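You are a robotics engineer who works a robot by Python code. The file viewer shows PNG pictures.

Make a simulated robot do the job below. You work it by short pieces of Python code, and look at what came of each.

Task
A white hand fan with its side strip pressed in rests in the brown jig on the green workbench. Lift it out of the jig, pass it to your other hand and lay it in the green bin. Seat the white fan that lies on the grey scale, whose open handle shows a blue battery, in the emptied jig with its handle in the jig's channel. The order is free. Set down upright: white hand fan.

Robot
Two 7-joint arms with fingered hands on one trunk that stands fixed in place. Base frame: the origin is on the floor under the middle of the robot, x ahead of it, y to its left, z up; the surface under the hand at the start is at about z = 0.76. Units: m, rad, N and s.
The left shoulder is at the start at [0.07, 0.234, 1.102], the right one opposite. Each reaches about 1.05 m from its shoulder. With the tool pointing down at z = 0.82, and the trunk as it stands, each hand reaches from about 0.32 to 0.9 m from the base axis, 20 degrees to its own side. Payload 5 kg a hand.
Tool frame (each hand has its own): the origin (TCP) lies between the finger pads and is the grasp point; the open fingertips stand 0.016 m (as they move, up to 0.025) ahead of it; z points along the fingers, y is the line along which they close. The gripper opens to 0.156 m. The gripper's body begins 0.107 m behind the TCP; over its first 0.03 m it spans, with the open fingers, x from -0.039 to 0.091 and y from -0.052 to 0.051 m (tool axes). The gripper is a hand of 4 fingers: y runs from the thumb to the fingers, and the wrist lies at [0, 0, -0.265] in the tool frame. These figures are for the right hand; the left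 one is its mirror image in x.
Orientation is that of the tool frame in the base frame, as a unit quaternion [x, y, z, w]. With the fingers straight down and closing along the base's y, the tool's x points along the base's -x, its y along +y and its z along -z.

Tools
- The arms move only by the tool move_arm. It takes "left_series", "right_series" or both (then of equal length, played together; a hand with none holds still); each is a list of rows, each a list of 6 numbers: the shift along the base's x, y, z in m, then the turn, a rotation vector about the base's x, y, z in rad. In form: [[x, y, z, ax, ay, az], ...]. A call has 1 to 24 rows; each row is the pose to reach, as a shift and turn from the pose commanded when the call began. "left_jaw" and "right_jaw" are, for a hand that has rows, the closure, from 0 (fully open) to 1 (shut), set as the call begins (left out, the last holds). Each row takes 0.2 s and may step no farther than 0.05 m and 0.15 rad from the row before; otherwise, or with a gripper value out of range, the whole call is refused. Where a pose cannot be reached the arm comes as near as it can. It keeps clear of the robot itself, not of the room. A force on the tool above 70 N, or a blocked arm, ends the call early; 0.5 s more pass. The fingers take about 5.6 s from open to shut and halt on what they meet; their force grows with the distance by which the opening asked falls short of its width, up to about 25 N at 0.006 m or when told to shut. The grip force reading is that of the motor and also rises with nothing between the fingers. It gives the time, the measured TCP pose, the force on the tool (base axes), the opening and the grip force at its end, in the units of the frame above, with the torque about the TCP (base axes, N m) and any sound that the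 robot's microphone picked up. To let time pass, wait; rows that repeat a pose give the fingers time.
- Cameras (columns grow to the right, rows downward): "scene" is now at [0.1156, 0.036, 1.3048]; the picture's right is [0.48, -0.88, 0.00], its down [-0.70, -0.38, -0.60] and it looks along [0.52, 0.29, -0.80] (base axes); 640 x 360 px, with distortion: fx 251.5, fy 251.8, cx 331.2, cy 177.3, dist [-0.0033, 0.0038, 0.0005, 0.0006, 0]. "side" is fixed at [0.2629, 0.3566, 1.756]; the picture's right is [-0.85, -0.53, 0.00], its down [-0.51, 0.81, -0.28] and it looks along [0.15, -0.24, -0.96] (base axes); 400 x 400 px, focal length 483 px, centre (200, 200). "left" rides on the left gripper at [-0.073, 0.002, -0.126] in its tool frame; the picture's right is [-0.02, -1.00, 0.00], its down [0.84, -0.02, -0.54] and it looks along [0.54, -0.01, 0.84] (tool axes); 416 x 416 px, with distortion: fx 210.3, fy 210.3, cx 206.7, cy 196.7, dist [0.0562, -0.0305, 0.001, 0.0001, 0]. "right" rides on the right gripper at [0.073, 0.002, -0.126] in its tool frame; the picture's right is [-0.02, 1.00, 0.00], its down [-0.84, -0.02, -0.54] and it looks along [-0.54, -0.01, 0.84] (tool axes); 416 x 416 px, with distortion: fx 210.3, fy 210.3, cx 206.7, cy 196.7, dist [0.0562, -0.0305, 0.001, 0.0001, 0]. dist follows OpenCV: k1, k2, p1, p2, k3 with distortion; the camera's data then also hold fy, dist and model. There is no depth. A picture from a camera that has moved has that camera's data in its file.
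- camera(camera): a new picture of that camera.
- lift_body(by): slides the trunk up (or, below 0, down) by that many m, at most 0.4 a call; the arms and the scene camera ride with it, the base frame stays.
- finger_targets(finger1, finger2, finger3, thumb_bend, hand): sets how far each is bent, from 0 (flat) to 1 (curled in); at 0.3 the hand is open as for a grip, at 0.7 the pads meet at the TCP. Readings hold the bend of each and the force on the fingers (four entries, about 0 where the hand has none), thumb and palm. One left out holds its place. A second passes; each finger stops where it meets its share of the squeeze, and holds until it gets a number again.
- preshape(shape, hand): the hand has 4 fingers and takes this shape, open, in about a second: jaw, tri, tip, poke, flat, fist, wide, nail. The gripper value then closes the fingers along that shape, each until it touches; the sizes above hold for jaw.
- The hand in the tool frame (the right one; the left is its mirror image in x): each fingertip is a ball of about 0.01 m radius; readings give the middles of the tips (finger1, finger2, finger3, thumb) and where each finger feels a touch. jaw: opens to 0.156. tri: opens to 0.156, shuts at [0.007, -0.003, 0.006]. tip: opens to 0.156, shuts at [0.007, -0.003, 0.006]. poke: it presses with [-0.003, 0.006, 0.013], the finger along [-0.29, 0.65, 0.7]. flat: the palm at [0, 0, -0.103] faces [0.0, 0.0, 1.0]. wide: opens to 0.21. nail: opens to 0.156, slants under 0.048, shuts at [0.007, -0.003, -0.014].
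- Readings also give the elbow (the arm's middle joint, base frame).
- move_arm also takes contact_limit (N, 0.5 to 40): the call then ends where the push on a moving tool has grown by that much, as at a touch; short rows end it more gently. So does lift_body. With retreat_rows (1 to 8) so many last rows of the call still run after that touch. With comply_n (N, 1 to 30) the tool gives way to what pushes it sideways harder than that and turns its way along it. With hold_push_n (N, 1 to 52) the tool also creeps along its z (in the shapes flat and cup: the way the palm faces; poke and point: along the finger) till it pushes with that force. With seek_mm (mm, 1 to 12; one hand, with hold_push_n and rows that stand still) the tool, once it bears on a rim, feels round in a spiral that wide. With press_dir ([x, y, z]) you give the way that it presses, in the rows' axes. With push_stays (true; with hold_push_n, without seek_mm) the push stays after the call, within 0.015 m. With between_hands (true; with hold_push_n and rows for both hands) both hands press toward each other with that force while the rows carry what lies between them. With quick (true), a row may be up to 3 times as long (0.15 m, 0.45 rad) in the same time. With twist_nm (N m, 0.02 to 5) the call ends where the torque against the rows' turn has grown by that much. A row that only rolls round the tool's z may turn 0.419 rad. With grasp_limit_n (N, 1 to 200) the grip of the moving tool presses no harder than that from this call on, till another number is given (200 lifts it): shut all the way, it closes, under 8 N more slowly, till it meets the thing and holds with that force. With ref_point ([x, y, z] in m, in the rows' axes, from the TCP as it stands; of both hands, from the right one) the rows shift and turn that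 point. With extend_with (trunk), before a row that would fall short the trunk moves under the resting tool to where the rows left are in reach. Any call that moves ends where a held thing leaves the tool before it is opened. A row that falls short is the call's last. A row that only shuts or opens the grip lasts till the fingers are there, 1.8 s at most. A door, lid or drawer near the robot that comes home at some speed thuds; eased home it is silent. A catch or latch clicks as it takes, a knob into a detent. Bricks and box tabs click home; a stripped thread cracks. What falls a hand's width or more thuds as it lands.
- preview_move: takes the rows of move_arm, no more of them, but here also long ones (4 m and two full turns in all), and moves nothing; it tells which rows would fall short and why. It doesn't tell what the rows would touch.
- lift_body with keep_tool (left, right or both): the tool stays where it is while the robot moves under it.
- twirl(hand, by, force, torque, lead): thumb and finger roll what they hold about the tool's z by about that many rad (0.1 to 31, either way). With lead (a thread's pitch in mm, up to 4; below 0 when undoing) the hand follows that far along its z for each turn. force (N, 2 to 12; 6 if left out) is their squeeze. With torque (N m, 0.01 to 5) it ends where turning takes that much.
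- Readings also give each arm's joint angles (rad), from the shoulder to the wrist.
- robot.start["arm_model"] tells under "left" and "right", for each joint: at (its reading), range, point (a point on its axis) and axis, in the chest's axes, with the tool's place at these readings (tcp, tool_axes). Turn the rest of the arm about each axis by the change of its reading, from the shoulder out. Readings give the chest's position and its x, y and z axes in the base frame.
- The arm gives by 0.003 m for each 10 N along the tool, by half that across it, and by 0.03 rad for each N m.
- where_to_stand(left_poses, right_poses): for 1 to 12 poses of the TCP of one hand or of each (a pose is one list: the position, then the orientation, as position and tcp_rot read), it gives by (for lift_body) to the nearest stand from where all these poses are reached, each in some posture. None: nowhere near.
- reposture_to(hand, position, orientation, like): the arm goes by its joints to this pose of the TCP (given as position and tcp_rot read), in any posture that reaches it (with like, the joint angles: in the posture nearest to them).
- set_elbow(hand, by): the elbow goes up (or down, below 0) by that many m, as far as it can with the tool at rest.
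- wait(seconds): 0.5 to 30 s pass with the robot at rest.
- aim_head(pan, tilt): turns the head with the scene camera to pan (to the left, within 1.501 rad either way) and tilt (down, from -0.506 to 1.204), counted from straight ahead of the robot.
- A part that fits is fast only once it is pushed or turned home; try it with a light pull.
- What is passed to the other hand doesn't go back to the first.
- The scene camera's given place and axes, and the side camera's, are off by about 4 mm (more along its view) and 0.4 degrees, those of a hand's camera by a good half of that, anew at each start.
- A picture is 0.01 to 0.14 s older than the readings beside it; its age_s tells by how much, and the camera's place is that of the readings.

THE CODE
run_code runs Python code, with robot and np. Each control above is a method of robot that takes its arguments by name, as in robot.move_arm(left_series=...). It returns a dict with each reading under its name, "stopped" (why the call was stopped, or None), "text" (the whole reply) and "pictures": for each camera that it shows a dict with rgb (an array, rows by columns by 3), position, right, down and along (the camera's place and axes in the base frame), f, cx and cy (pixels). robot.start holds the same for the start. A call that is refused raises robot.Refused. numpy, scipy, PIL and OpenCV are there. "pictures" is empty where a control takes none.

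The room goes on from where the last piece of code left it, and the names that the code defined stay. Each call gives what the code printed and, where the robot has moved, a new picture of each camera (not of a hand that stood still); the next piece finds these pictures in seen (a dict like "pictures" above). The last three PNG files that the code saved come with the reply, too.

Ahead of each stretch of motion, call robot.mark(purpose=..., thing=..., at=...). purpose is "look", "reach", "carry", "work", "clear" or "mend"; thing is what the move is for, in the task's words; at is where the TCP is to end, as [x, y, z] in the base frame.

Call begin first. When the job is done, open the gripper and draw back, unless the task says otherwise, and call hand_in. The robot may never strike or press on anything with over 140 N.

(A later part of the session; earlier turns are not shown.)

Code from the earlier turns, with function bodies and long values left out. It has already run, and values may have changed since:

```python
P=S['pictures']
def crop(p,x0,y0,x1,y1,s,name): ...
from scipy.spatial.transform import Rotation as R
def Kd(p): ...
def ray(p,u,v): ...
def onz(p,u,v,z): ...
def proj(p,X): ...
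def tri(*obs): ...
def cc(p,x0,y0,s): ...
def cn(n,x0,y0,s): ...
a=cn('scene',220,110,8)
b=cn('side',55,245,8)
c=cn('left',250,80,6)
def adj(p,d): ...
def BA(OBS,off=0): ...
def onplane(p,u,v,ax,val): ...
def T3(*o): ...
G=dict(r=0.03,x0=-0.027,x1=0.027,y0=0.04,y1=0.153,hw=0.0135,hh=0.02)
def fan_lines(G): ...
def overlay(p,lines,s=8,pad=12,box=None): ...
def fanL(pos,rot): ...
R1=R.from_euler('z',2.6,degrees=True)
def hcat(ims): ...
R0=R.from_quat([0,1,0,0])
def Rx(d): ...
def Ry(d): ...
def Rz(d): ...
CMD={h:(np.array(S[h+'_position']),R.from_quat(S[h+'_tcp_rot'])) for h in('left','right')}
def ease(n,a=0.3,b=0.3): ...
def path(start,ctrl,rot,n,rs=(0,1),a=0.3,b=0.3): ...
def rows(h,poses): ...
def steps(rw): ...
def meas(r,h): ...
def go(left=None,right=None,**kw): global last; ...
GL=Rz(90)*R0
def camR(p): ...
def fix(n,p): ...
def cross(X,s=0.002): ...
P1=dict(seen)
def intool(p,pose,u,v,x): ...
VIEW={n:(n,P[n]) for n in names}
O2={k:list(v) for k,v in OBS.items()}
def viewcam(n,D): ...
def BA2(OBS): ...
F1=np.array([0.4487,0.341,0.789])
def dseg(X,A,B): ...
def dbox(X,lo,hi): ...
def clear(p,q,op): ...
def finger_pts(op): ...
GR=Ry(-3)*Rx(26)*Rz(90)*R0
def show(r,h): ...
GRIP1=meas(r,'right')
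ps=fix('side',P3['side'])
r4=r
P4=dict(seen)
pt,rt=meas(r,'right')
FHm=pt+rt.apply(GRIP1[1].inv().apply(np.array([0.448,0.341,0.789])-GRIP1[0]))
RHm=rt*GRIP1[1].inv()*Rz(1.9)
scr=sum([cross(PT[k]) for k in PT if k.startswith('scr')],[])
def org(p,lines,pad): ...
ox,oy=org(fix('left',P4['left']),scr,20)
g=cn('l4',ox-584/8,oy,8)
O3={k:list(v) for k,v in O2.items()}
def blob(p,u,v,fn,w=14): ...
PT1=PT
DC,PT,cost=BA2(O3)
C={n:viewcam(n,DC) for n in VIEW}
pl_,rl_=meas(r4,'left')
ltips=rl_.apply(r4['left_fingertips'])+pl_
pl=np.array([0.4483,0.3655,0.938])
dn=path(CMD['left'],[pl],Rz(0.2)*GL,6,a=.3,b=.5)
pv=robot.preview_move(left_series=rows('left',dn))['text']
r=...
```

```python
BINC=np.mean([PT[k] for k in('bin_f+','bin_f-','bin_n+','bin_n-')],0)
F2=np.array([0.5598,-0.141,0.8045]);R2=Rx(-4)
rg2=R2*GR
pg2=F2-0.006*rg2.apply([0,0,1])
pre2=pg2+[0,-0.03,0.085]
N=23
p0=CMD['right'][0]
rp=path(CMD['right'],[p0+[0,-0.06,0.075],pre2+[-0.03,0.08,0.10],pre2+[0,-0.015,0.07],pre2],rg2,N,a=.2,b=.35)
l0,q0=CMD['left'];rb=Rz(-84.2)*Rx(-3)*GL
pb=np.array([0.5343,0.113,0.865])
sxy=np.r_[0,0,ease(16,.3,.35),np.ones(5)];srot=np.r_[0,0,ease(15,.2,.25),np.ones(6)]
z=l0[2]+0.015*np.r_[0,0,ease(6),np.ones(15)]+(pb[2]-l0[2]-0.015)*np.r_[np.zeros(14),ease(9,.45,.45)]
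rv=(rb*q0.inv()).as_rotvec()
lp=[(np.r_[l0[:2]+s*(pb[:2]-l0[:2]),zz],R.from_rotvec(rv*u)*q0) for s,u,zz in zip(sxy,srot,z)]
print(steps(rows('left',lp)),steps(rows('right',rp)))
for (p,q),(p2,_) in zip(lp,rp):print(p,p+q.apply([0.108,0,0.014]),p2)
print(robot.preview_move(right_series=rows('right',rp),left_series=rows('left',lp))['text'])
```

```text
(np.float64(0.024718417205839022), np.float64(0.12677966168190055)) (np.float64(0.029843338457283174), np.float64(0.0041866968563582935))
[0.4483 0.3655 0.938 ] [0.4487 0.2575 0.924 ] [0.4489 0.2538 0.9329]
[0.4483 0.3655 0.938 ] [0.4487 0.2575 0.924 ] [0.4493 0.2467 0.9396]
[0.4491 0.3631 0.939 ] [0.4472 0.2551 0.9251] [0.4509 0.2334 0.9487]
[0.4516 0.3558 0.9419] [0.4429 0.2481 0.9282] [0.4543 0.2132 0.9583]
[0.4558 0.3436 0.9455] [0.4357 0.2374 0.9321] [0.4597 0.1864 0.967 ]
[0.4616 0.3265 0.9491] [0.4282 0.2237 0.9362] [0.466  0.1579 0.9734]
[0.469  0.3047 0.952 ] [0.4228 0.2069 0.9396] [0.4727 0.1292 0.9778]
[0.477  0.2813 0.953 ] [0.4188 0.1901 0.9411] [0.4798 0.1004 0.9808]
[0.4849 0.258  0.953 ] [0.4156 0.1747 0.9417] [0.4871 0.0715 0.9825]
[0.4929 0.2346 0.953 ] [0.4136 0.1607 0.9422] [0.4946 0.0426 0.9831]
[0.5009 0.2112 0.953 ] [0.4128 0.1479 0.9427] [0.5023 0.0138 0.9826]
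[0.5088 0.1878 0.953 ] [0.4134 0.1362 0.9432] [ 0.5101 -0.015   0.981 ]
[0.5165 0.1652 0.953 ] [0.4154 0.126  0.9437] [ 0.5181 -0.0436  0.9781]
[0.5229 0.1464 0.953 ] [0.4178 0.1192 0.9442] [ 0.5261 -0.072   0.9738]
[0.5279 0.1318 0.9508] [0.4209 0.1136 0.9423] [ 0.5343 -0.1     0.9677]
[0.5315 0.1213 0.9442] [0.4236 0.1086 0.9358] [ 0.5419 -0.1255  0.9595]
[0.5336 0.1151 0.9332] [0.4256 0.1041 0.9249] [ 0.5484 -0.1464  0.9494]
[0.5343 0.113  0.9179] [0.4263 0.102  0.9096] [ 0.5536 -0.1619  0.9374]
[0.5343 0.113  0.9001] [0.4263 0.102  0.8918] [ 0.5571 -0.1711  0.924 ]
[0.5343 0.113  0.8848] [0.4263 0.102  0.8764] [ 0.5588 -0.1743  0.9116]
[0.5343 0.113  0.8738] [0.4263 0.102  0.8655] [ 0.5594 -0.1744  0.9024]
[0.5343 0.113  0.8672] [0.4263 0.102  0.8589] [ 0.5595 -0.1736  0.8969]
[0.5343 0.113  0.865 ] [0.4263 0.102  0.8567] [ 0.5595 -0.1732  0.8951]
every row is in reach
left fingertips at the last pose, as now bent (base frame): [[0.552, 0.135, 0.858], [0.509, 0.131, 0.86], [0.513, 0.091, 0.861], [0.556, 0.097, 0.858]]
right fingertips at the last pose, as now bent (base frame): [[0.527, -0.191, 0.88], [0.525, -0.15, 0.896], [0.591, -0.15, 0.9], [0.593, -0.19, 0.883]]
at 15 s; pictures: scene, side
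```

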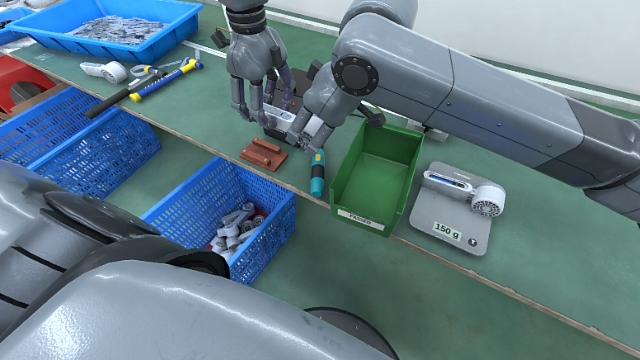

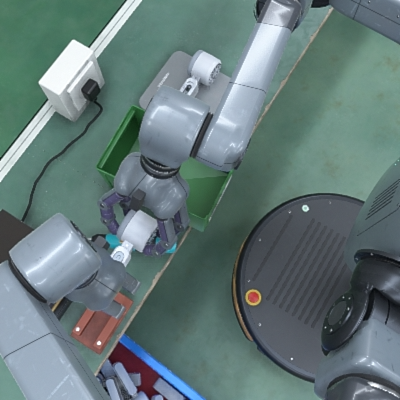

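```python
N=24
rp=path(CMD['right'],[p0+[0,-0.06,0.075],pre2+[-0.03,0.08,0.10],pre2+[0,-0.015,0.07],pre2],rg2,N,a=.1,b=.5)
sxy=np.r_[0,0,0,ease(16,.3,.35),np.ones(5)];srot=np.r_[0,0,0,ease(15,.25,.25),np.ones(6)]
z=l0[2]+0.015*np.r_[0,0,0,ease(6),np.ones(15)]+(pb[2]-l0[2]-0.015)*np.r_[np.zeros(15),ease(9,.45,.45)]
lp=[(np.r_[l0[:2]+s*(pb[:2]-l0[:2]),zz],R.from_rotvec(rv*u)*q0) for s,u,zz in zip(sxy,srot,z)]
dd=[]
for (p,q),(p2,q2) in zip(lp,rp):
    X,rr=finger_pts(0.074);X=q.inv().apply(q2.apply(X)+p2-p)-[0.108,0,0.014]
    dd.append((np.hypot(np.maximum(0,np.hypot(X[:,0],X[:,2])-0.031),np.maximum(0,abs(X[:,1])-0.027))-rr).min())
print(np.array(dd))
pv=robot.preview_move(right_series=rows('right',rp),left_series=rows('left',lp))['text'];print(pv[:40])
if min(dd)>0.006 and pv.startswith('every row'):
    robot.mark(purpose="clear",thing="white hand fan",at=[float(x) for x in CMD['right'][0]])
    r=go(right=[CMD['right']],right_jaw=0.525)
    print(r['stopped'],r['right_width'],r['left_width'],r['left_finger forces'],r['left_wrist_force'])
    if r['right_width']>0.068 and r['left_width']>0.018:
        robot.mark(purpose="carry",thing="white hand fan",at=[0.5343,0.113,0.801])
        r=go(left=lp,right=rp)
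    show(r,'both')
```

```text
[0.009  0.0084 0.0087 0.0255 0.0443 0.059  0.0668 0.0725 0.0833 0.0984 0.1163 0.1359 0.1553 0.1729 0.1883 0.1998 0.2092 0.2163 0.2221 0.226  0.2272 0.2272
 0.2268 0.2267]
every row is in reach
left fingertips at
right err [ 0.0003  0.0004 -0.0004] [-0.0016  0.001   0.0026]
None 0.0732 0.0222 [22.1, 21.9, 20.5, 0.0, 23.2, 0.0] [0.4, 0.1, 0.4]
left err [-0.0019  0.0012 -0.0006] [-0.0013 -0.0023 -0.0011]
right err [ 0.0003 -0.0003  0.0003] [ 0.0019  0.0012 -0.0006]
None
t: 21.1
left_position: [0.5324, 0.1142, 0.8644]
left_tcp_rot: [-0.05, 0.998, -0.002, -0.025]
left_wrist_force: [-0.9, -0.2, -1.3]
left_ft_torque: [0.0, -0.13, -0.01]
left_width: 0.0222
left_grasp_force: 25.0
left_shape: jaw
left_bend: [0.64, 0.65, 0.65, 0.65]
left_finger forces: [22.0, 21.7, 20.3, 0.0, 23.3, 0.0]
left_fingertips: [[-0.0219, 0.0218, 0.0057], [0.0216, 0.0195, 0.006], [0.0217, -0.019, 0.0053], [-0.0223, -0.0175, 0.006]]
left_touch: [[-0.022, 0.0149, 0.0052], [0.0215, 0.0135, 0.0047], [0.0218, -0.0132, 0.006], [-0.022, -0.0121, 0.0059]]
left_joint angles: [-0.869, 2.464, 0.78, 1.819, -1.051, 1.215, -0.654]
left_elbow: [0.3039, 0.4347, 1.2705]
right_position: [0.5598, -0.1735, 0.8954]
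right_tcp_rot: [0.698, -0.689, -0.118, -0.153]
right_wrist_force: [-0.4, -0.3, 0.7]
right_ft_torque: [-0.03, 0.0, 0.0]
right_width: 0.0738
right_grasp_force: 0.2
right_shape: jaw
right_bend: [0.51, 0.51, 0.51, 0.51]
right_finger forces: [0.0, 0.1, 0.0, 0.2, 0.0, 0.0]
right_fingertips: [[0.0222, 0.0456, 0.0059], [-0.0223, 0.0457, 0.0059], [-0.0222, -0.0459, 0.0064], [0.0225, -0.0457, 0.0063]]
right_joint angles: [1.185, 1.189, -1.035, 2.169, 1.738, -1.454, -2.203]
right_elbow: [0.2208, -0.5483, 1.0583]
left joints allow a turn about the tool's z of: [2.443, -3.665]
right joints allow a turn about the tool's z of: [5.236, -0.698]
chest position: [0.0002, -0.0005, 1.103]
at 21 s; pictures: scene, right, left, side
```

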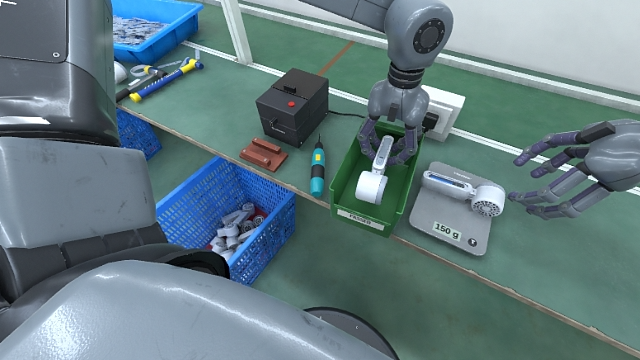

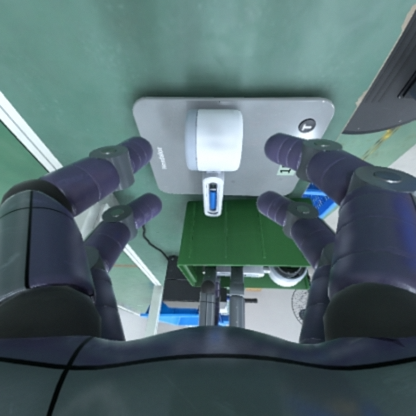

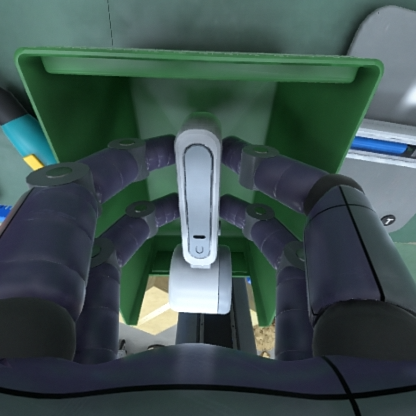

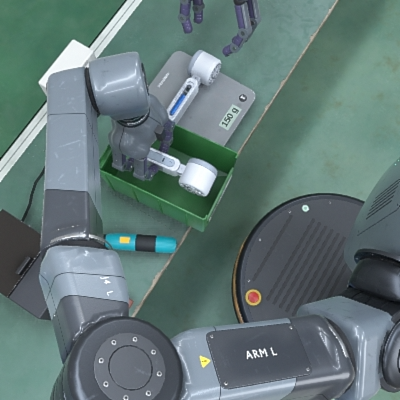

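```python
r5=r;P5=dict(seen)
pl5=fix('left',P5['left']);LP=meas(r5,'left')
rim=[np.array([PT[k] for k in('bin_f+','bin_f-','bin_n-','bin_n+','bin_f+')])]
rim=[np.concatenate([np.linspace(rim[0][i],rim[0][i+1],20) for i in range(4)])]
overlay(pl5,rim,s=3.5,box=(0,30,416,350)).save('a.png')
overlay(fix('scene',P5['scene']),rim,s=8).save('b.png')
overlay(fix('right',P5['right']),fanL(F2,R2),s=7).save('c.png')
```

```text
at 21 s; pictures: a.png, b.png, c.png
```

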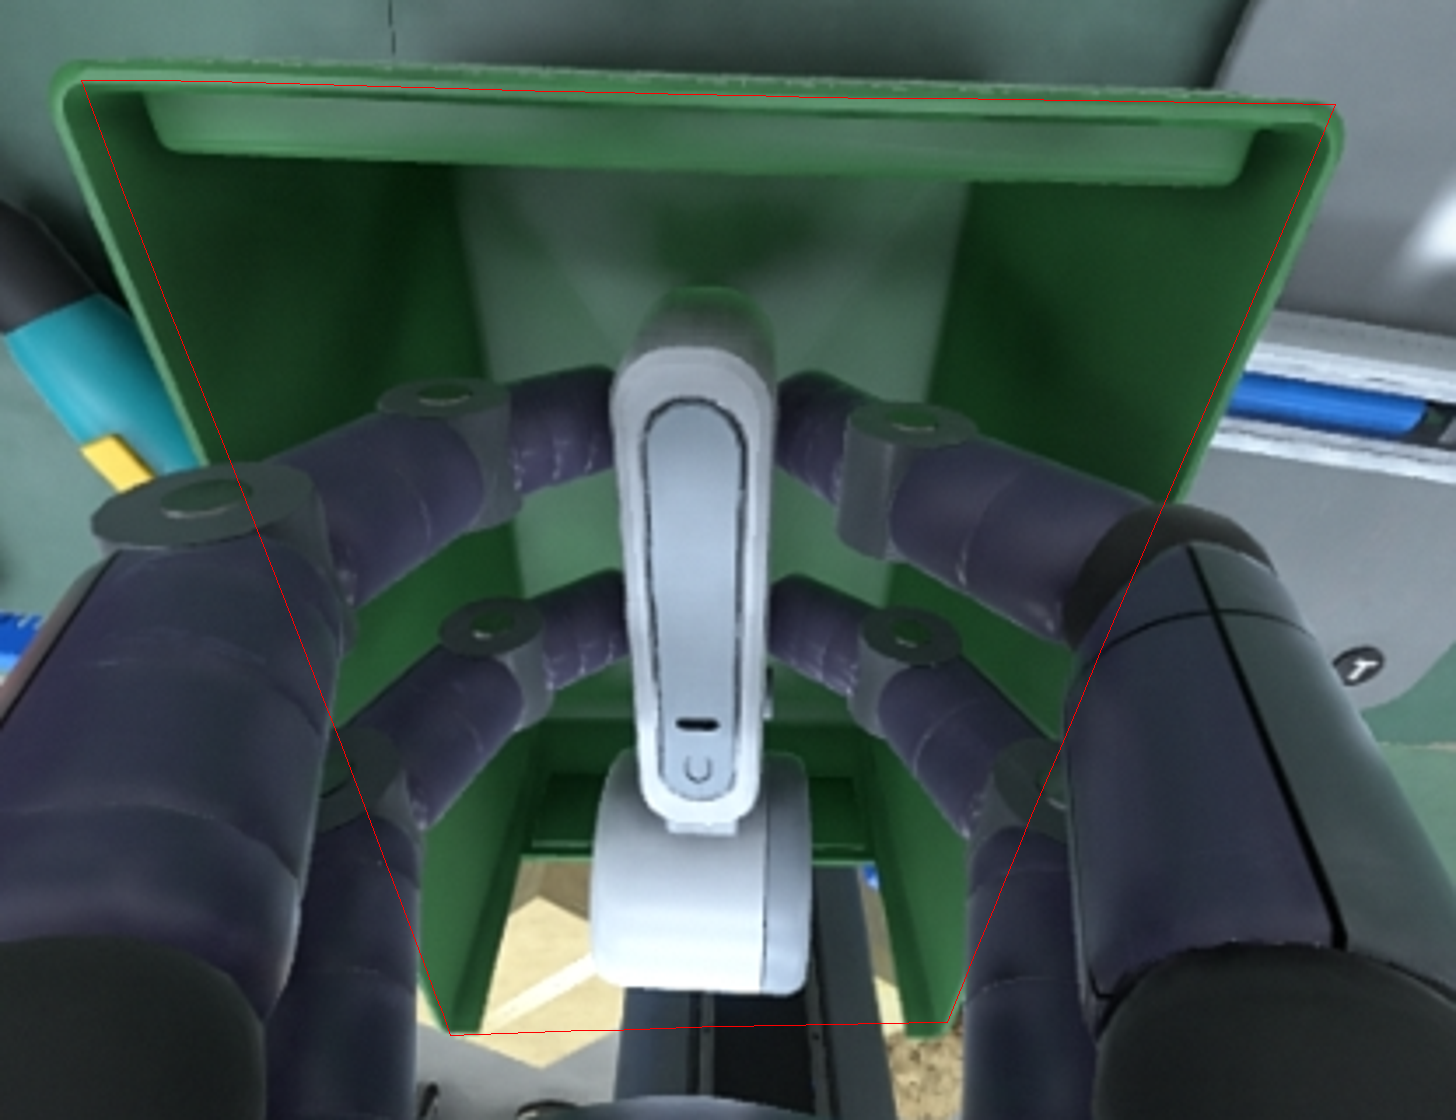

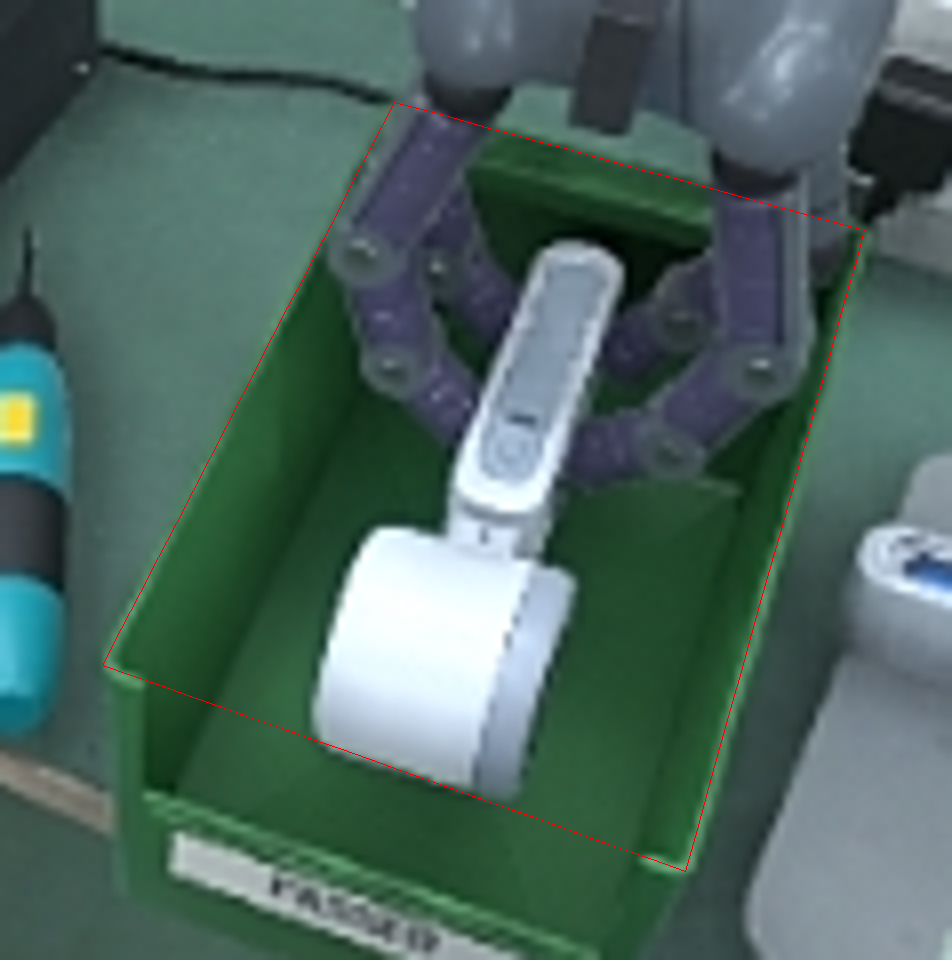

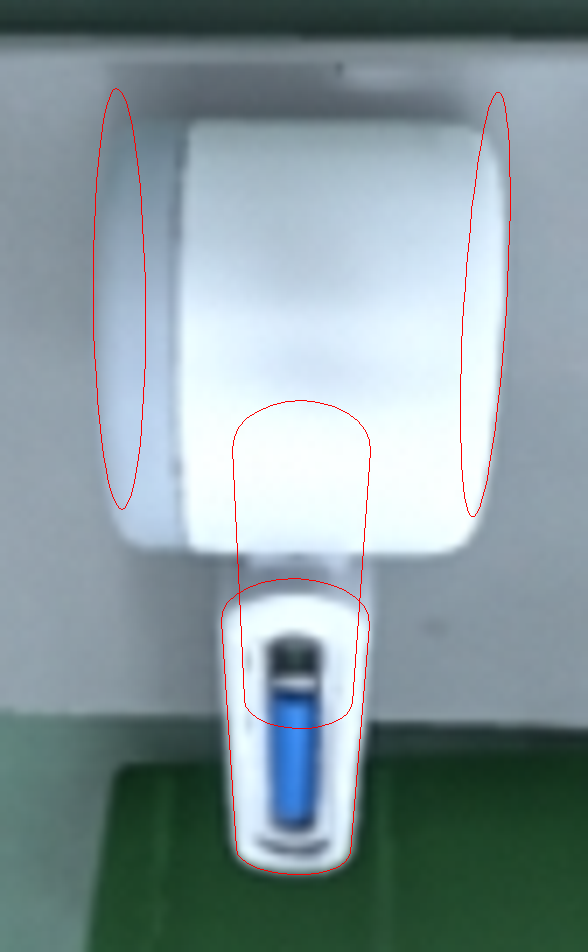

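```python
k=cc(pl5,0,30,3.5)
def inbin(X):return Rz(-5.8).apply(X-np.r_[BINC[:2],0])
for uv in[(68,112),(207,458),(1326,160),(1172,500),(482,1030),(905,1030)]:print('rim',inbin(onz(*k(*uv),0.88)))
for uv in[(455,170),(522,590),(975,190),(893,590),(545,718),(850,718)]:print('floor',inbin(onz(*k(*uv),0.762)))
for uv in[(525,858),(875,862)]:print('lip',inbin(onz(*k(*uv),0.823)))
for nm,uv,x in[('j2+',(207,497),-.034),('out+',(90,520),-.032),('out-',(1285,600),-.022)]:
    t=intool(pl5,LP,*k(*uv)[1:],x);print(nm,t,inbin(LP[1].apply(t)+LP[0]))
ps5=fix('scene',P5['scene']);ox,oy=org(ps5,rim,12);k2=cc(ps5,ox,oy,8)
for nm,uv,x in[('j2+',(362,257),.034),('j2-',(762,372),.034)]:
    t=intool(ps5,LP,*k2(*uv)[1:],x);print(nm,t,inbin(LP[1].apply(t)+LP[0]))
print('head',inbin(LP[1].apply([0.108,0,0.014])+LP[0]),'tail',inbin(LP[1].apply([-0.046,0,0.034])+LP[0]))
FB=LP[1].apply([0.107,0,0.014])+LP[0];RB=LP[1]*GL.inv()
hcat([overlay(fix(n,P5[n]),fanL(FB,RB),s=s,pad=8) for n,s in(('scene',8),('left',3.5),('side',8))]).save('a.png')
```

```text
rim [0.1127 0.0768 0.88  ]
rim [0.0675 0.0776 0.88  ]
rim [ 0.1112 -0.075   0.88  ]
rim [ 0.0637 -0.0743  0.88  ]
rim [-0.1223  0.0667  0.88  ]
rim [-0.12   -0.0614  0.88  ]
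floor [0.0929 0.0692 0.762 ]
floor [-0.0441  0.071   0.762 ]
floor [ 0.0916 -0.0685  0.762 ]
floor [-0.0408 -0.0681  0.762 ]
floor [-0.1119  0.0704  0.762 ]
floor [-0.1091 -0.0603  0.762 ]
lip [-0.1208  0.0664  0.823 ]
lip [-0.1206 -0.0622  0.823 ]
j2+ [-0.034   0.0546 -0.0501] [0.0794 0.0551 0.9127]
out+ [-0.032   0.0663 -0.0523] [0.0775 0.0669 0.915 ]
out- [-0.022 -0.072 -0.048] [ 0.0671 -0.0714  0.9114]
j2+ [ 0.034   0.052  -0.0499] [0.0114 0.0526 0.9158]
j2- [ 0.034  -0.056  -0.0502] [ 0.0113 -0.0554  0.9164]
head [-0.0657  0.0006  0.8558] tail [0.0871 0.0004 0.8281]
at 21 s; pictures: a.png
```

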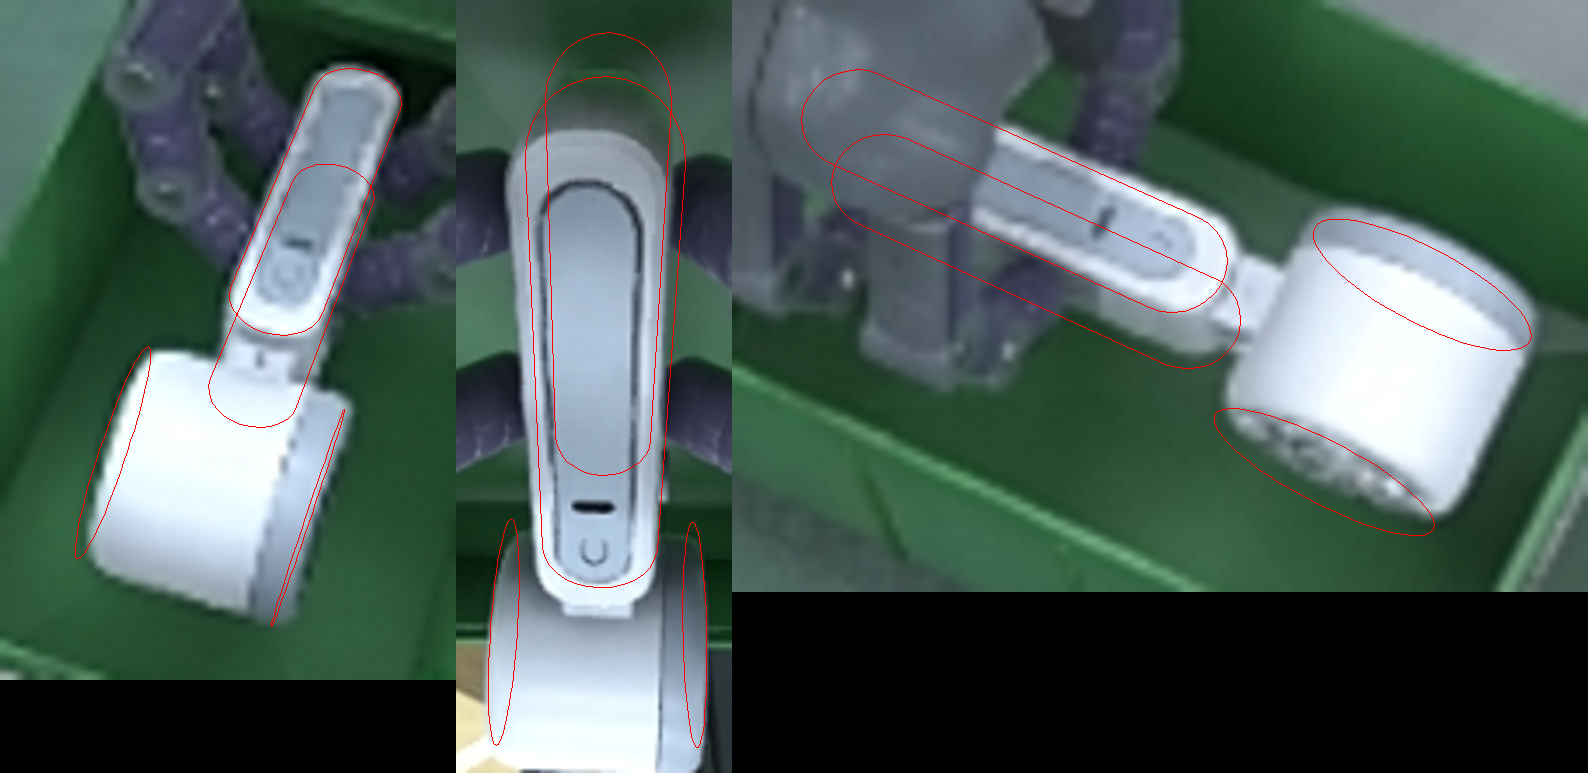

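```python
pb2=CMD['left'][0]+[0.002,0.0014,-0.068]
robot.mark(purpose="carry",thing="white hand fan",at=[float(x) for x in pb2])
r=go(left=path(CMD['left'],[CMD['left'][0]+[0.002,0.0014,-0.02],pb2],rb,16,a=.05,b=.25),contact_limit=2.5)
show(r,'left')
```

```text
left err [-0.0002  0.0002  0.0002] [-0.0014  0.0017  0.0009]
None
t: 24.7
left_position: [0.5361, 0.1146, 0.7972]
left_tcp_rot: [-0.051, 0.998, -0.002, -0.027]
left_wrist_force: [0.5, 0.4, 0.4]
left_ft_torque: [0.01, 0.03, -0.01]
left_width: 0.0222
left_grasp_force: 25.3
left_shape: jaw
left_bend: [0.64, 0.65, 0.65, 0.65]
left_finger forces: [21.7, 22.1, 20.9, 0.1, 22.9, 0.1]
left_fingertips: [[-0.0219, 0.0218, 0.0057], [0.0216, 0.0195, 0.006], [0.0217, -0.019, 0.0053], [-0.0223, -0.0175, 0.006]]
left_touch: [[-0.0219, 0.0153, 0.005], [0.0224, 0.0144, 0.0049], [0.0222, -0.0127, 0.0052], [-0.0223, -0.0113, 0.0062]]
left_joint angles: [-0.974, 2.499, 0.74, 1.799, -1.11, 1.105, -0.641]
left_elbow: [0.327, 0.4279, 1.2493]
left joints allow a turn about the tool's z of: [2.443, -3.665]
chest position: [0.0002, -0.0005, 1.1031]
at 25 s; pictures: scene, left, side
```

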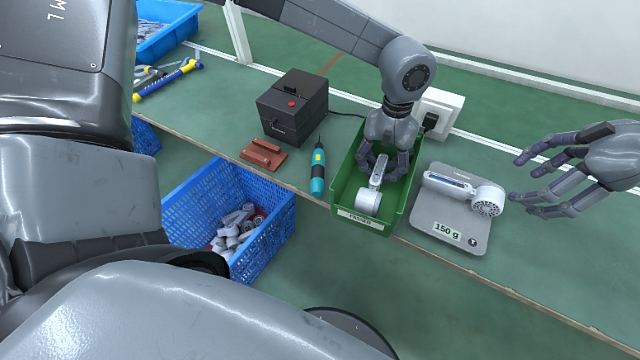

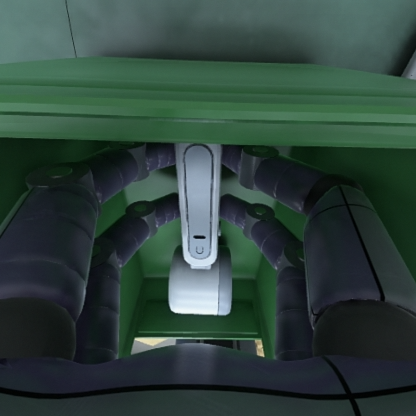

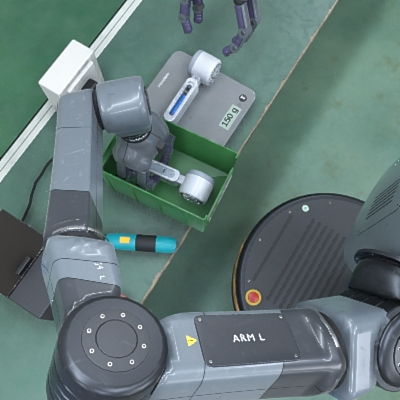

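```python
pr5=fix('right',P5['right']);ox,oy=org(pr5,fanL(F2,R2),12)
h=cn('r5',ox,oy,7);VIEW['r5']=('right',P5['right'])
O4={k:list(v) for k,v in O3.items()}
O4['batt-'].append(h(293,690));O4['T'].append(('r5',*blob(P5['right'],307,125,lambda i:i.mean(2)<90,11)))
O4['logo'].append(('r5',161,158))
PT2=PT
DC,PT,cost=BA2(O4);print(cost,DC)
for k in PT:
    if k[:3] in('scr','bat','nec','T','log'):print(k,PT[k],PT[k]-PT2[k])
C={n:viewcam(n,DC) for n in VIEW}
F2=np.array([0.5598,-0.1385,0.807]);R2=Rx(-4.6)
G.update(y1=0.153,y0=0.039)
hcat([overlay(C[n],fanL(F2,R2),s=s,pad=6) for n,s in(('scene',7),('side',7),('r5',5))]).save('a.png')
overlay(C['right'],fanL(F2,R2),s=7).save('b.png')
```

```text
32.46900795288551 {'scene': array([ 0.0049, -0.0008, -0.0065, -0.0076, -0.0011, -0.0024]), 'side': array([-0.0016, -0.0009, -0.0012,  0.001 ,  0.0029,  0.0032]), 'left': array([-0.001 , -0.0028,  0.0006, -0.0002, -0.0001, -0.0004]), 'right': array([ 0.0012, -0.0025,  0.0012,  0.0005, -0.0008,  0.0066])}
scr_n+ [0.4197 0.4659 0.7871] [-0.0004 -0.0001  0.0005]
scr_n- [0.4199 0.395  0.7876] [-0.0003 -0.0002  0.0005]
scr_f+ [0.47   0.466  0.7876] [-0.0003 -0.0001  0.0005]
scr_f- [0.4704 0.3953 0.7881] [-0.0003 -0.0001  0.0006]
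batt+ [ 0.5596 -0.0046  0.81  ] [0.0002 0.0005 0.0012]
batt- [ 0.5599 -0.0562  0.8131] [0.0003 0.0003 0.0005]
neckdot2 [ 0.5601 -0.1035  0.8162] [0.0003 0.0007 0.0013]
T [ 0.4578 -0.1373  0.7741] [ 0.002   0.0002 -0.0006]
logo [ 0.6316 -0.0797  0.7775] [-0.      0.0012  0.0025]
neckdot1 [0.4463 0.3743 0.803 ] [-0.0003 -0.0001  0.0006]
at 25 s; pictures: a.png, b.png
```

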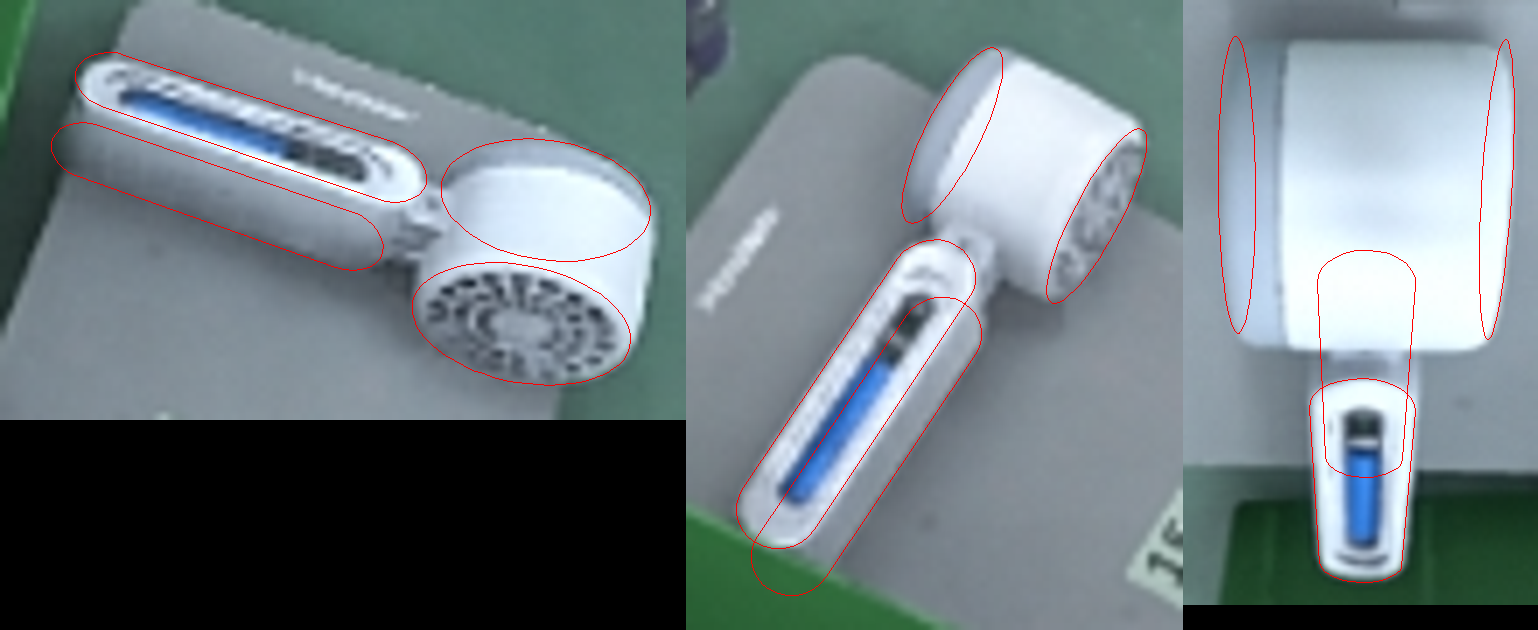

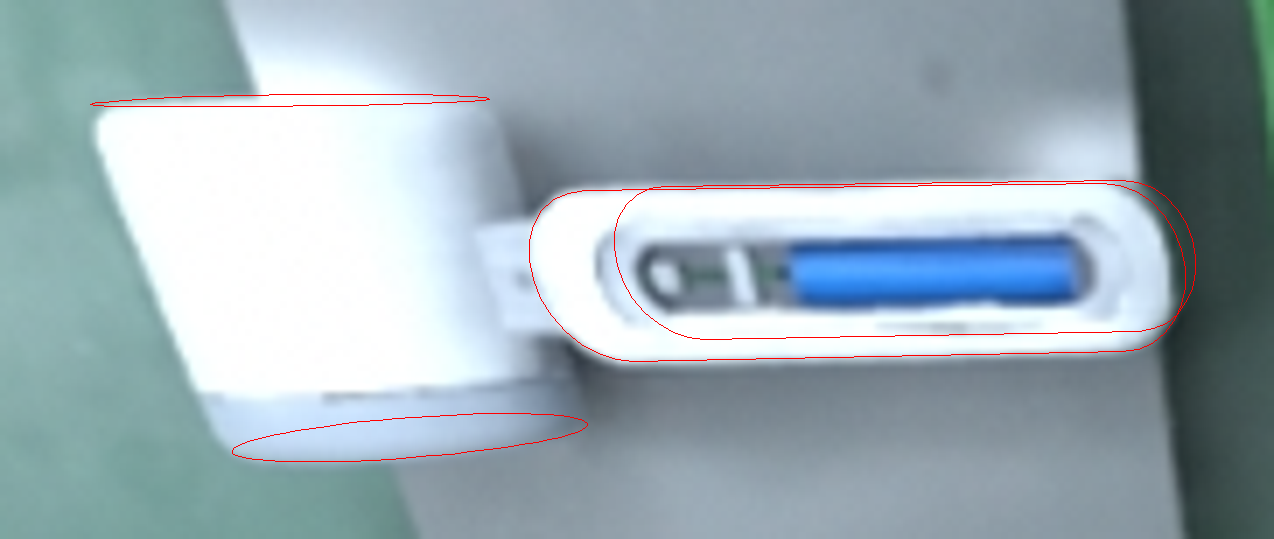

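```python
F2=np.array([0.5598,-0.1385,0.8073]);R2=Rx(-4.6)
GR2=Ry(-4.5)*Rx(26)*Rz(90)*R0
rg2=R2*GR2;pg2=F2+[-0.0002,-0.0005,0.0003]-0.006*rg2.apply([0,0,1])
l0,q0=CMD['left'];park=np.array([0.47,0.60,1.01])
N=22
sxy=np.r_[np.zeros(7),ease(15,.3,.35)];sz=np.r_[ease(13,.45,.4),np.ones(9)]
lp=[(np.r_[l0[:2]+s*(park[:2]-l0[:2]),l0[2]+u*(park[2]-l0[2])],Rz(20*s)*q0) for s,u in zip(sxy,sz)]
rp=[CMD['right']]*12+path(CMD['right'],[pg2+[0,-0.01,0.04],pg2],rg2,10,rs=(0,.6),a=.3,b=.5)
print(steps(rows('left',lp)));print(np.array([p for p,q in lp[5:11]]))
pv=robot.preview_move(right_series=rows('right',rp),left_series=rows('left',lp))['text'];print(pv)
robot.mark(purpose="clear",thing="white hand fan",at=[float(x) for x in park])
r=go(left=[CMD['left']],left_jaw=0.788)
print(r['stopped'],r['left_width'],r['left_finger forces'],r.get('left_touch'),r['left_wrist_force'])
if pv.startswith('every row') and r['left_width']>0.030 and max(r['left_finger forces'])<0.6:
    r=go(left=lp,right=rp)
show(r,'both')
```

```text
(np.float64(0.04848295671680186), np.float64(0.034475639545567066))
[[0.5363 0.1144 0.8846]
 [0.5363 0.1144 0.9131]
 [0.5356 0.1197 0.9415]
 [0.5334 0.1357 0.9662]
 [0.5298 0.1624 0.9853]
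 [0.5247 0.1997 0.999 ]]
left hand would fall short: row 20, 21, 22 (row 20: joint 1, 6 at its end (1 is at the shoulder); short by 0.011 m and 0.0 rad; another posture of the arm reaches the last pose; with extend_with the robot looks for a place from which the rows are in reach)
left fingertips at the last pose, as now bent (base frame): [[0.479, 0.628, 1.003], [0.44, 0.608, 1.005], [0.457, 0.573, 1.006], [0.496, 0.593, 1.003]]
right fingertips at the last pose, as now bent (base frame): [[0.515, -0.159, 0.796], [0.513, -0.118, 0.812], [0.605, -0.117, 0.819], [0.606, -0.158, 0.803]]
left err [-0.0004  0.0005  0.0001] [-0.0033 -0.0004  0.001 ]
None 0.0335 [0.1, 0.0, 0.1, 0.0, 0.8, 0.1] [None, None, None, [-0.0218, -0.0716, -0.0523]] [0.2, 1.3, 0.5]
None
t: 26.0
left_position: [0.5359, 0.1149, 0.7971]
left_tcp_rot: [-0.051, 0.998, -0.003, -0.026]
left_wrist_force: [0.2, 1.3, 0.5]
left_mean force: [0.12, 0.15, -0.03]
left_ft_torque: [-0.06, 0.02, -0.01]
left_width: 0.0335
left_grasp_force: 0.1
left_shape: jaw
left_bend: [0.62, 0.62, 0.62, 0.61]
left_finger forces: [0.1, 0.0, 0.1, 0.0, 0.8, 0.1]
left_fingertips: [[-0.0224, 0.0264, 0.0072], [0.0222, 0.0262, 0.006], [0.022, -0.0259, 0.0045], [-0.0219, -0.0254, 0.0047]]
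left_touch: [-, -, -, [-0.0218, -0.0716, -0.0523]]
left_joint angles: [-0.974, 2.498, 0.74, 1.801, -1.11, 1.105, -0.641]
left_elbow: [0.3281, 0.4279, 1.2491]
right_position: [0.5599, -0.1732, 0.8953]
right_tcp_rot: [0.698, -0.689, -0.118, -0.153]
right_wrist_force: [0.3, -0.5, -0.5]
right_mean force: [0.02, 0.01, 0.1]
right_ft_torque: [0.01, -0.01, -0.01]
right_width: 0.0738
right_grasp_force: 0.0
right_shape: jaw
right_bend: [0.51, 0.51, 0.51, 0.51]
right_finger forces: [0.0, 0.0, 0.0, 0.0, 0.0, 0.0]
right_fingertips: [[0.0222, 0.0456, 0.0059], [-0.0223, 0.0457, 0.0059], [-0.0222, -0.0459, 0.0064], [0.0225, -0.0457, 0.0063]]
right_joint angles: [1.185, 1.189, -1.035, 2.169, 1.738, -1.452, -2.203]
right_elbow: [0.2208, -0.5483, 1.0583]
left joints allow a turn about the tool's z of: [2.443, -3.665]
chest position: [0.0001, -0.0003, 1.1031]
at 26 s; pictures: scene, left, side
```

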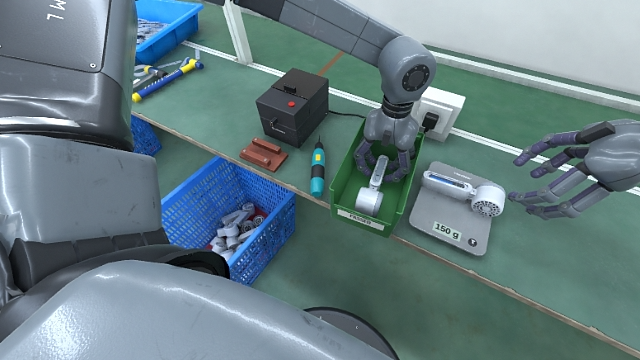

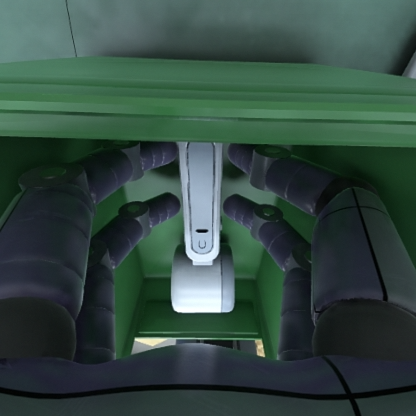

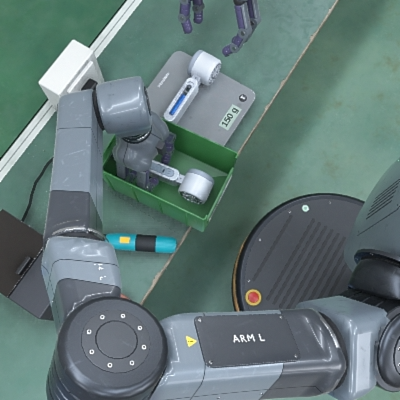

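```python
def mk(park,yaw):
    sxy=np.r_[np.zeros(7),ease(15,.3,.3)];sz=np.r_[ease(11,.5,.35),np.ones(11)];sy=np.minimum(1,np.arange(1,23)/2)
    return [(np.r_[l0[:2]+s*(np.array(park[:2])-l0[:2])+[0,0.001*w],l0[2]+u*(park[2]-l0[2])],Rz(yaw*s)*q0) for s,u,w in zip(sxy,sz,sy)]
for park in([0.47,0.60,0.97],[0.43,0.60,0.97],[0.52,0.60,0.97],[0.45,0.58,0.98]):
    lp=mk(park,20);print(park,steps(rows('left',lp)),robot.preview_move(right_series=rows('right',rp),left_series=rows('left',lp))['text'].split('\n')[0])
```

```text
[0.47, 0.6, 0.97] (np.float64(0.04667668016960218), np.float64(0.03324436670465403)) every row is in reach
[0.43, 0.6, 0.97] (np.float64(0.04734272686324773), np.float64(0.03324436670465403)) every row is in reach
[0.52, 0.6, 0.97] (np.float64(0.04627366588238947), np.float64(0.03324436670465403)) every row is in reach
[0.45, 0.58, 0.98] (np.float64(0.04509813436668986), np.float64(0.03324436670465403)) every row is in reach
at 26 s; pictures: scene, side
```

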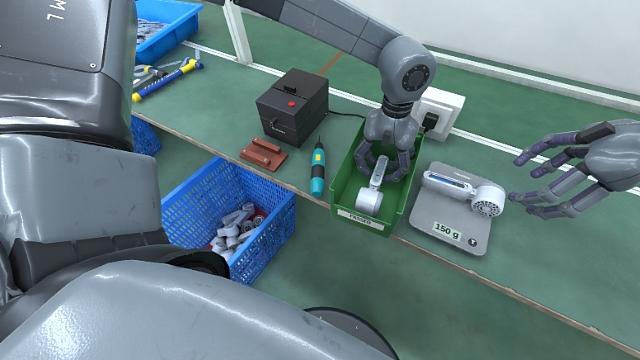

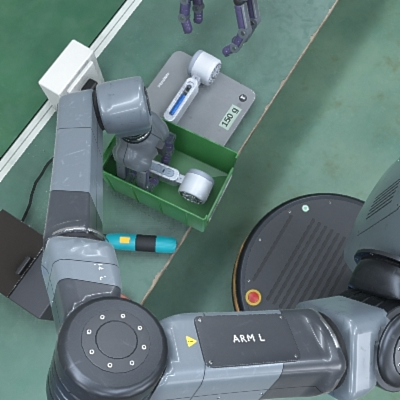

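```python
park=[0.47,0.60,0.97]
robot.mark(purpose="clear",thing="white hand fan",at=park)
r=go(left=mk(park,20));print(r['stopped'],r['left_finger forces'],r['left_wrist_force'],[l for l in r['text'].split('\n') if 'sound' in l or 'heard' in l])
if not r['stopped']:
    robot.mark(purpose="reach",thing="white fan on the grey scale",at=[float(x) for x in pg2])
    r=go(right=path(CMD['right'],[pg2+[0,-0.01,0.04],pg2],rg2,7,rs=(0,.6),a=.3,b=.5))
show(r,'right')
pr=fix('right',r['pictures']['right'])
overlay(pr,fanL(F2,R2),s=5,pad=30).save('a.png')
ps=r['pictures']['side']
hcat([overlay(fix('side',p),rim,s=5,pad=10) for p in(P['side'],ps)]).save('b.png')
```

```text
left err [-0.002  -0.0014  0.001 ] [-0.0001 -0.0011 -0.0006]
None [0.0, 0.0, 0.0, 0.1, 0.0, 0.0] [0.6, 0.0, -0.1] []
right err [ 0.0006  0.0007 -0.0017] [-0.0004 -0.001   0.0017]
None
t: 32.7
right_position: [0.5598, -0.1405, 0.8115]
right_tcp_rot: [0.702, -0.686, -0.104, -0.158]
right_wrist_force: [0.4, 0.2, -0.4]
right_ft_torque: [-0.02, 0.02, 0.03]
right_width: 0.0738
right_grasp_force: 0.0
right_shape: jaw
right_bend: [0.51, 0.51, 0.51, 0.51]
right_finger forces: [0.0, 0.0, 0.0, 0.0, 0.0, 0.0]
right_fingertips: [[0.0222, 0.0456, 0.0059], [-0.0223, 0.0457, 0.0059], [-0.0222, -0.0459, 0.0064], [0.0225, -0.0457, 0.0063]]
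right_joint angles: [1.1, 1.14, -1.161, 2.192, 1.543, -1.307, -2.171]
right_elbow: [0.2284, -0.5409, 1.0313]
right joints allow a turn about the tool's z of: [5.061, -0.698]
chest position: [-0.0001, -0.0003, 1.1025]
Traceback (most recent call last):
  File "code32", line 9, in <module>
    pr=fix('right',r['pictures']['right'])
                   ~~~~~~~~~~~~~^^^^^^^^^
KeyError: 'right'
at 33 s; pictures: scene, right, left, side
```

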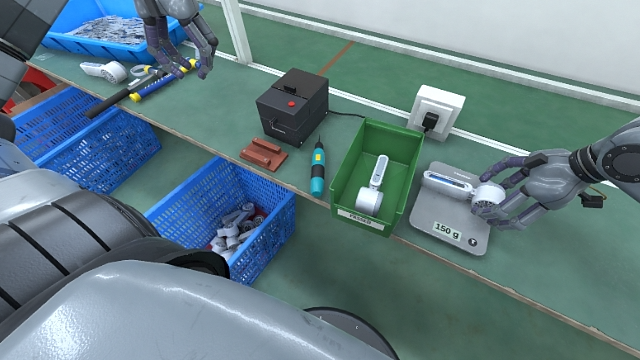

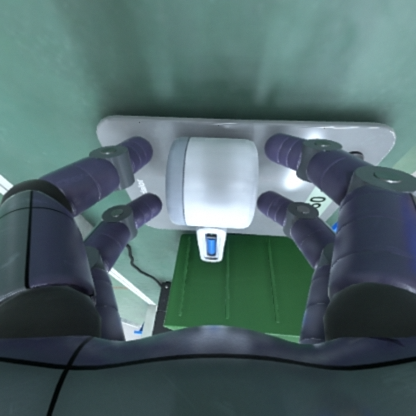

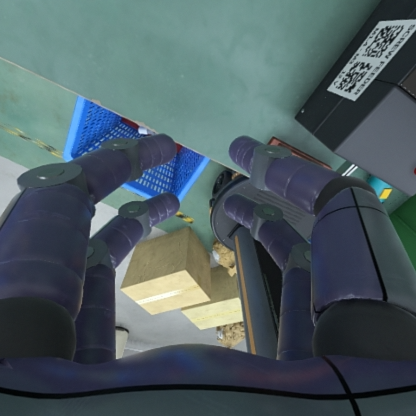

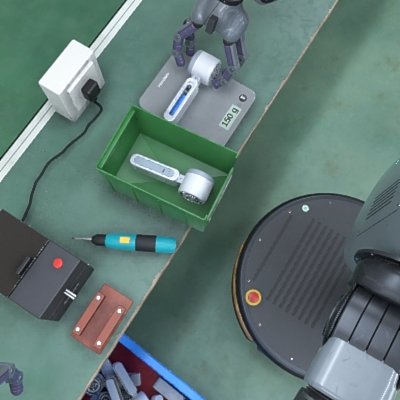

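```python
pg2=CMD['right'][0]+[-0.002,0,0.0005]
robot.mark(purpose="reach",thing="white fan on the grey scale",at=[float(x) for x in pg2])
r=go(right=path(CMD['right'],[pg2],rg2,5,a=.05,b=.9),right_jaw=1.0)
show(r,'right')
```

```text
right err [0.0017 0.0006 0.0002] [-0.0022  0.0002  0.0033]
None
t: 35.1
right_position: [0.5589, -0.1406, 0.8139]
right_tcp_rot: [0.703, -0.686, -0.104, -0.157]
right_wrist_force: [-0.9, 0.1, -0.4]
right_ft_torque: [-0.06, -0.03, 0.0]
right_width: 0.0496
right_grasp_force: 24.7
right_shape: jaw
right_bend: [0.58, 0.58, 0.58, 0.57]
right_finger forces: [22.2, 21.7, 21.6, 0.0, 22.5, 0.0]
right_fingertips: [[0.0223, 0.0343, 0.006], [-0.0226, 0.0332, 0.0054], [-0.0219, -0.0334, 0.0061], [0.0216, -0.0335, 0.0048]]
right_touch: [[0.0226, 0.0281, 0.0059], [-0.0223, 0.0275, 0.0055], [-0.0223, -0.0263, 0.005], [0.0214, -0.0258, 0.0052]]
right_joint angles: [1.098, 1.143, -1.159, 2.201, 1.541, -1.309, -2.166]
right_elbow: [0.231, -0.5412, 1.0342]
right joints allow a turn about the tool's z of: [5.061, -0.698]
chest position: [0.0001, -0.0003, 1.1025]
at 35 s; pictures: scene, right, side
```

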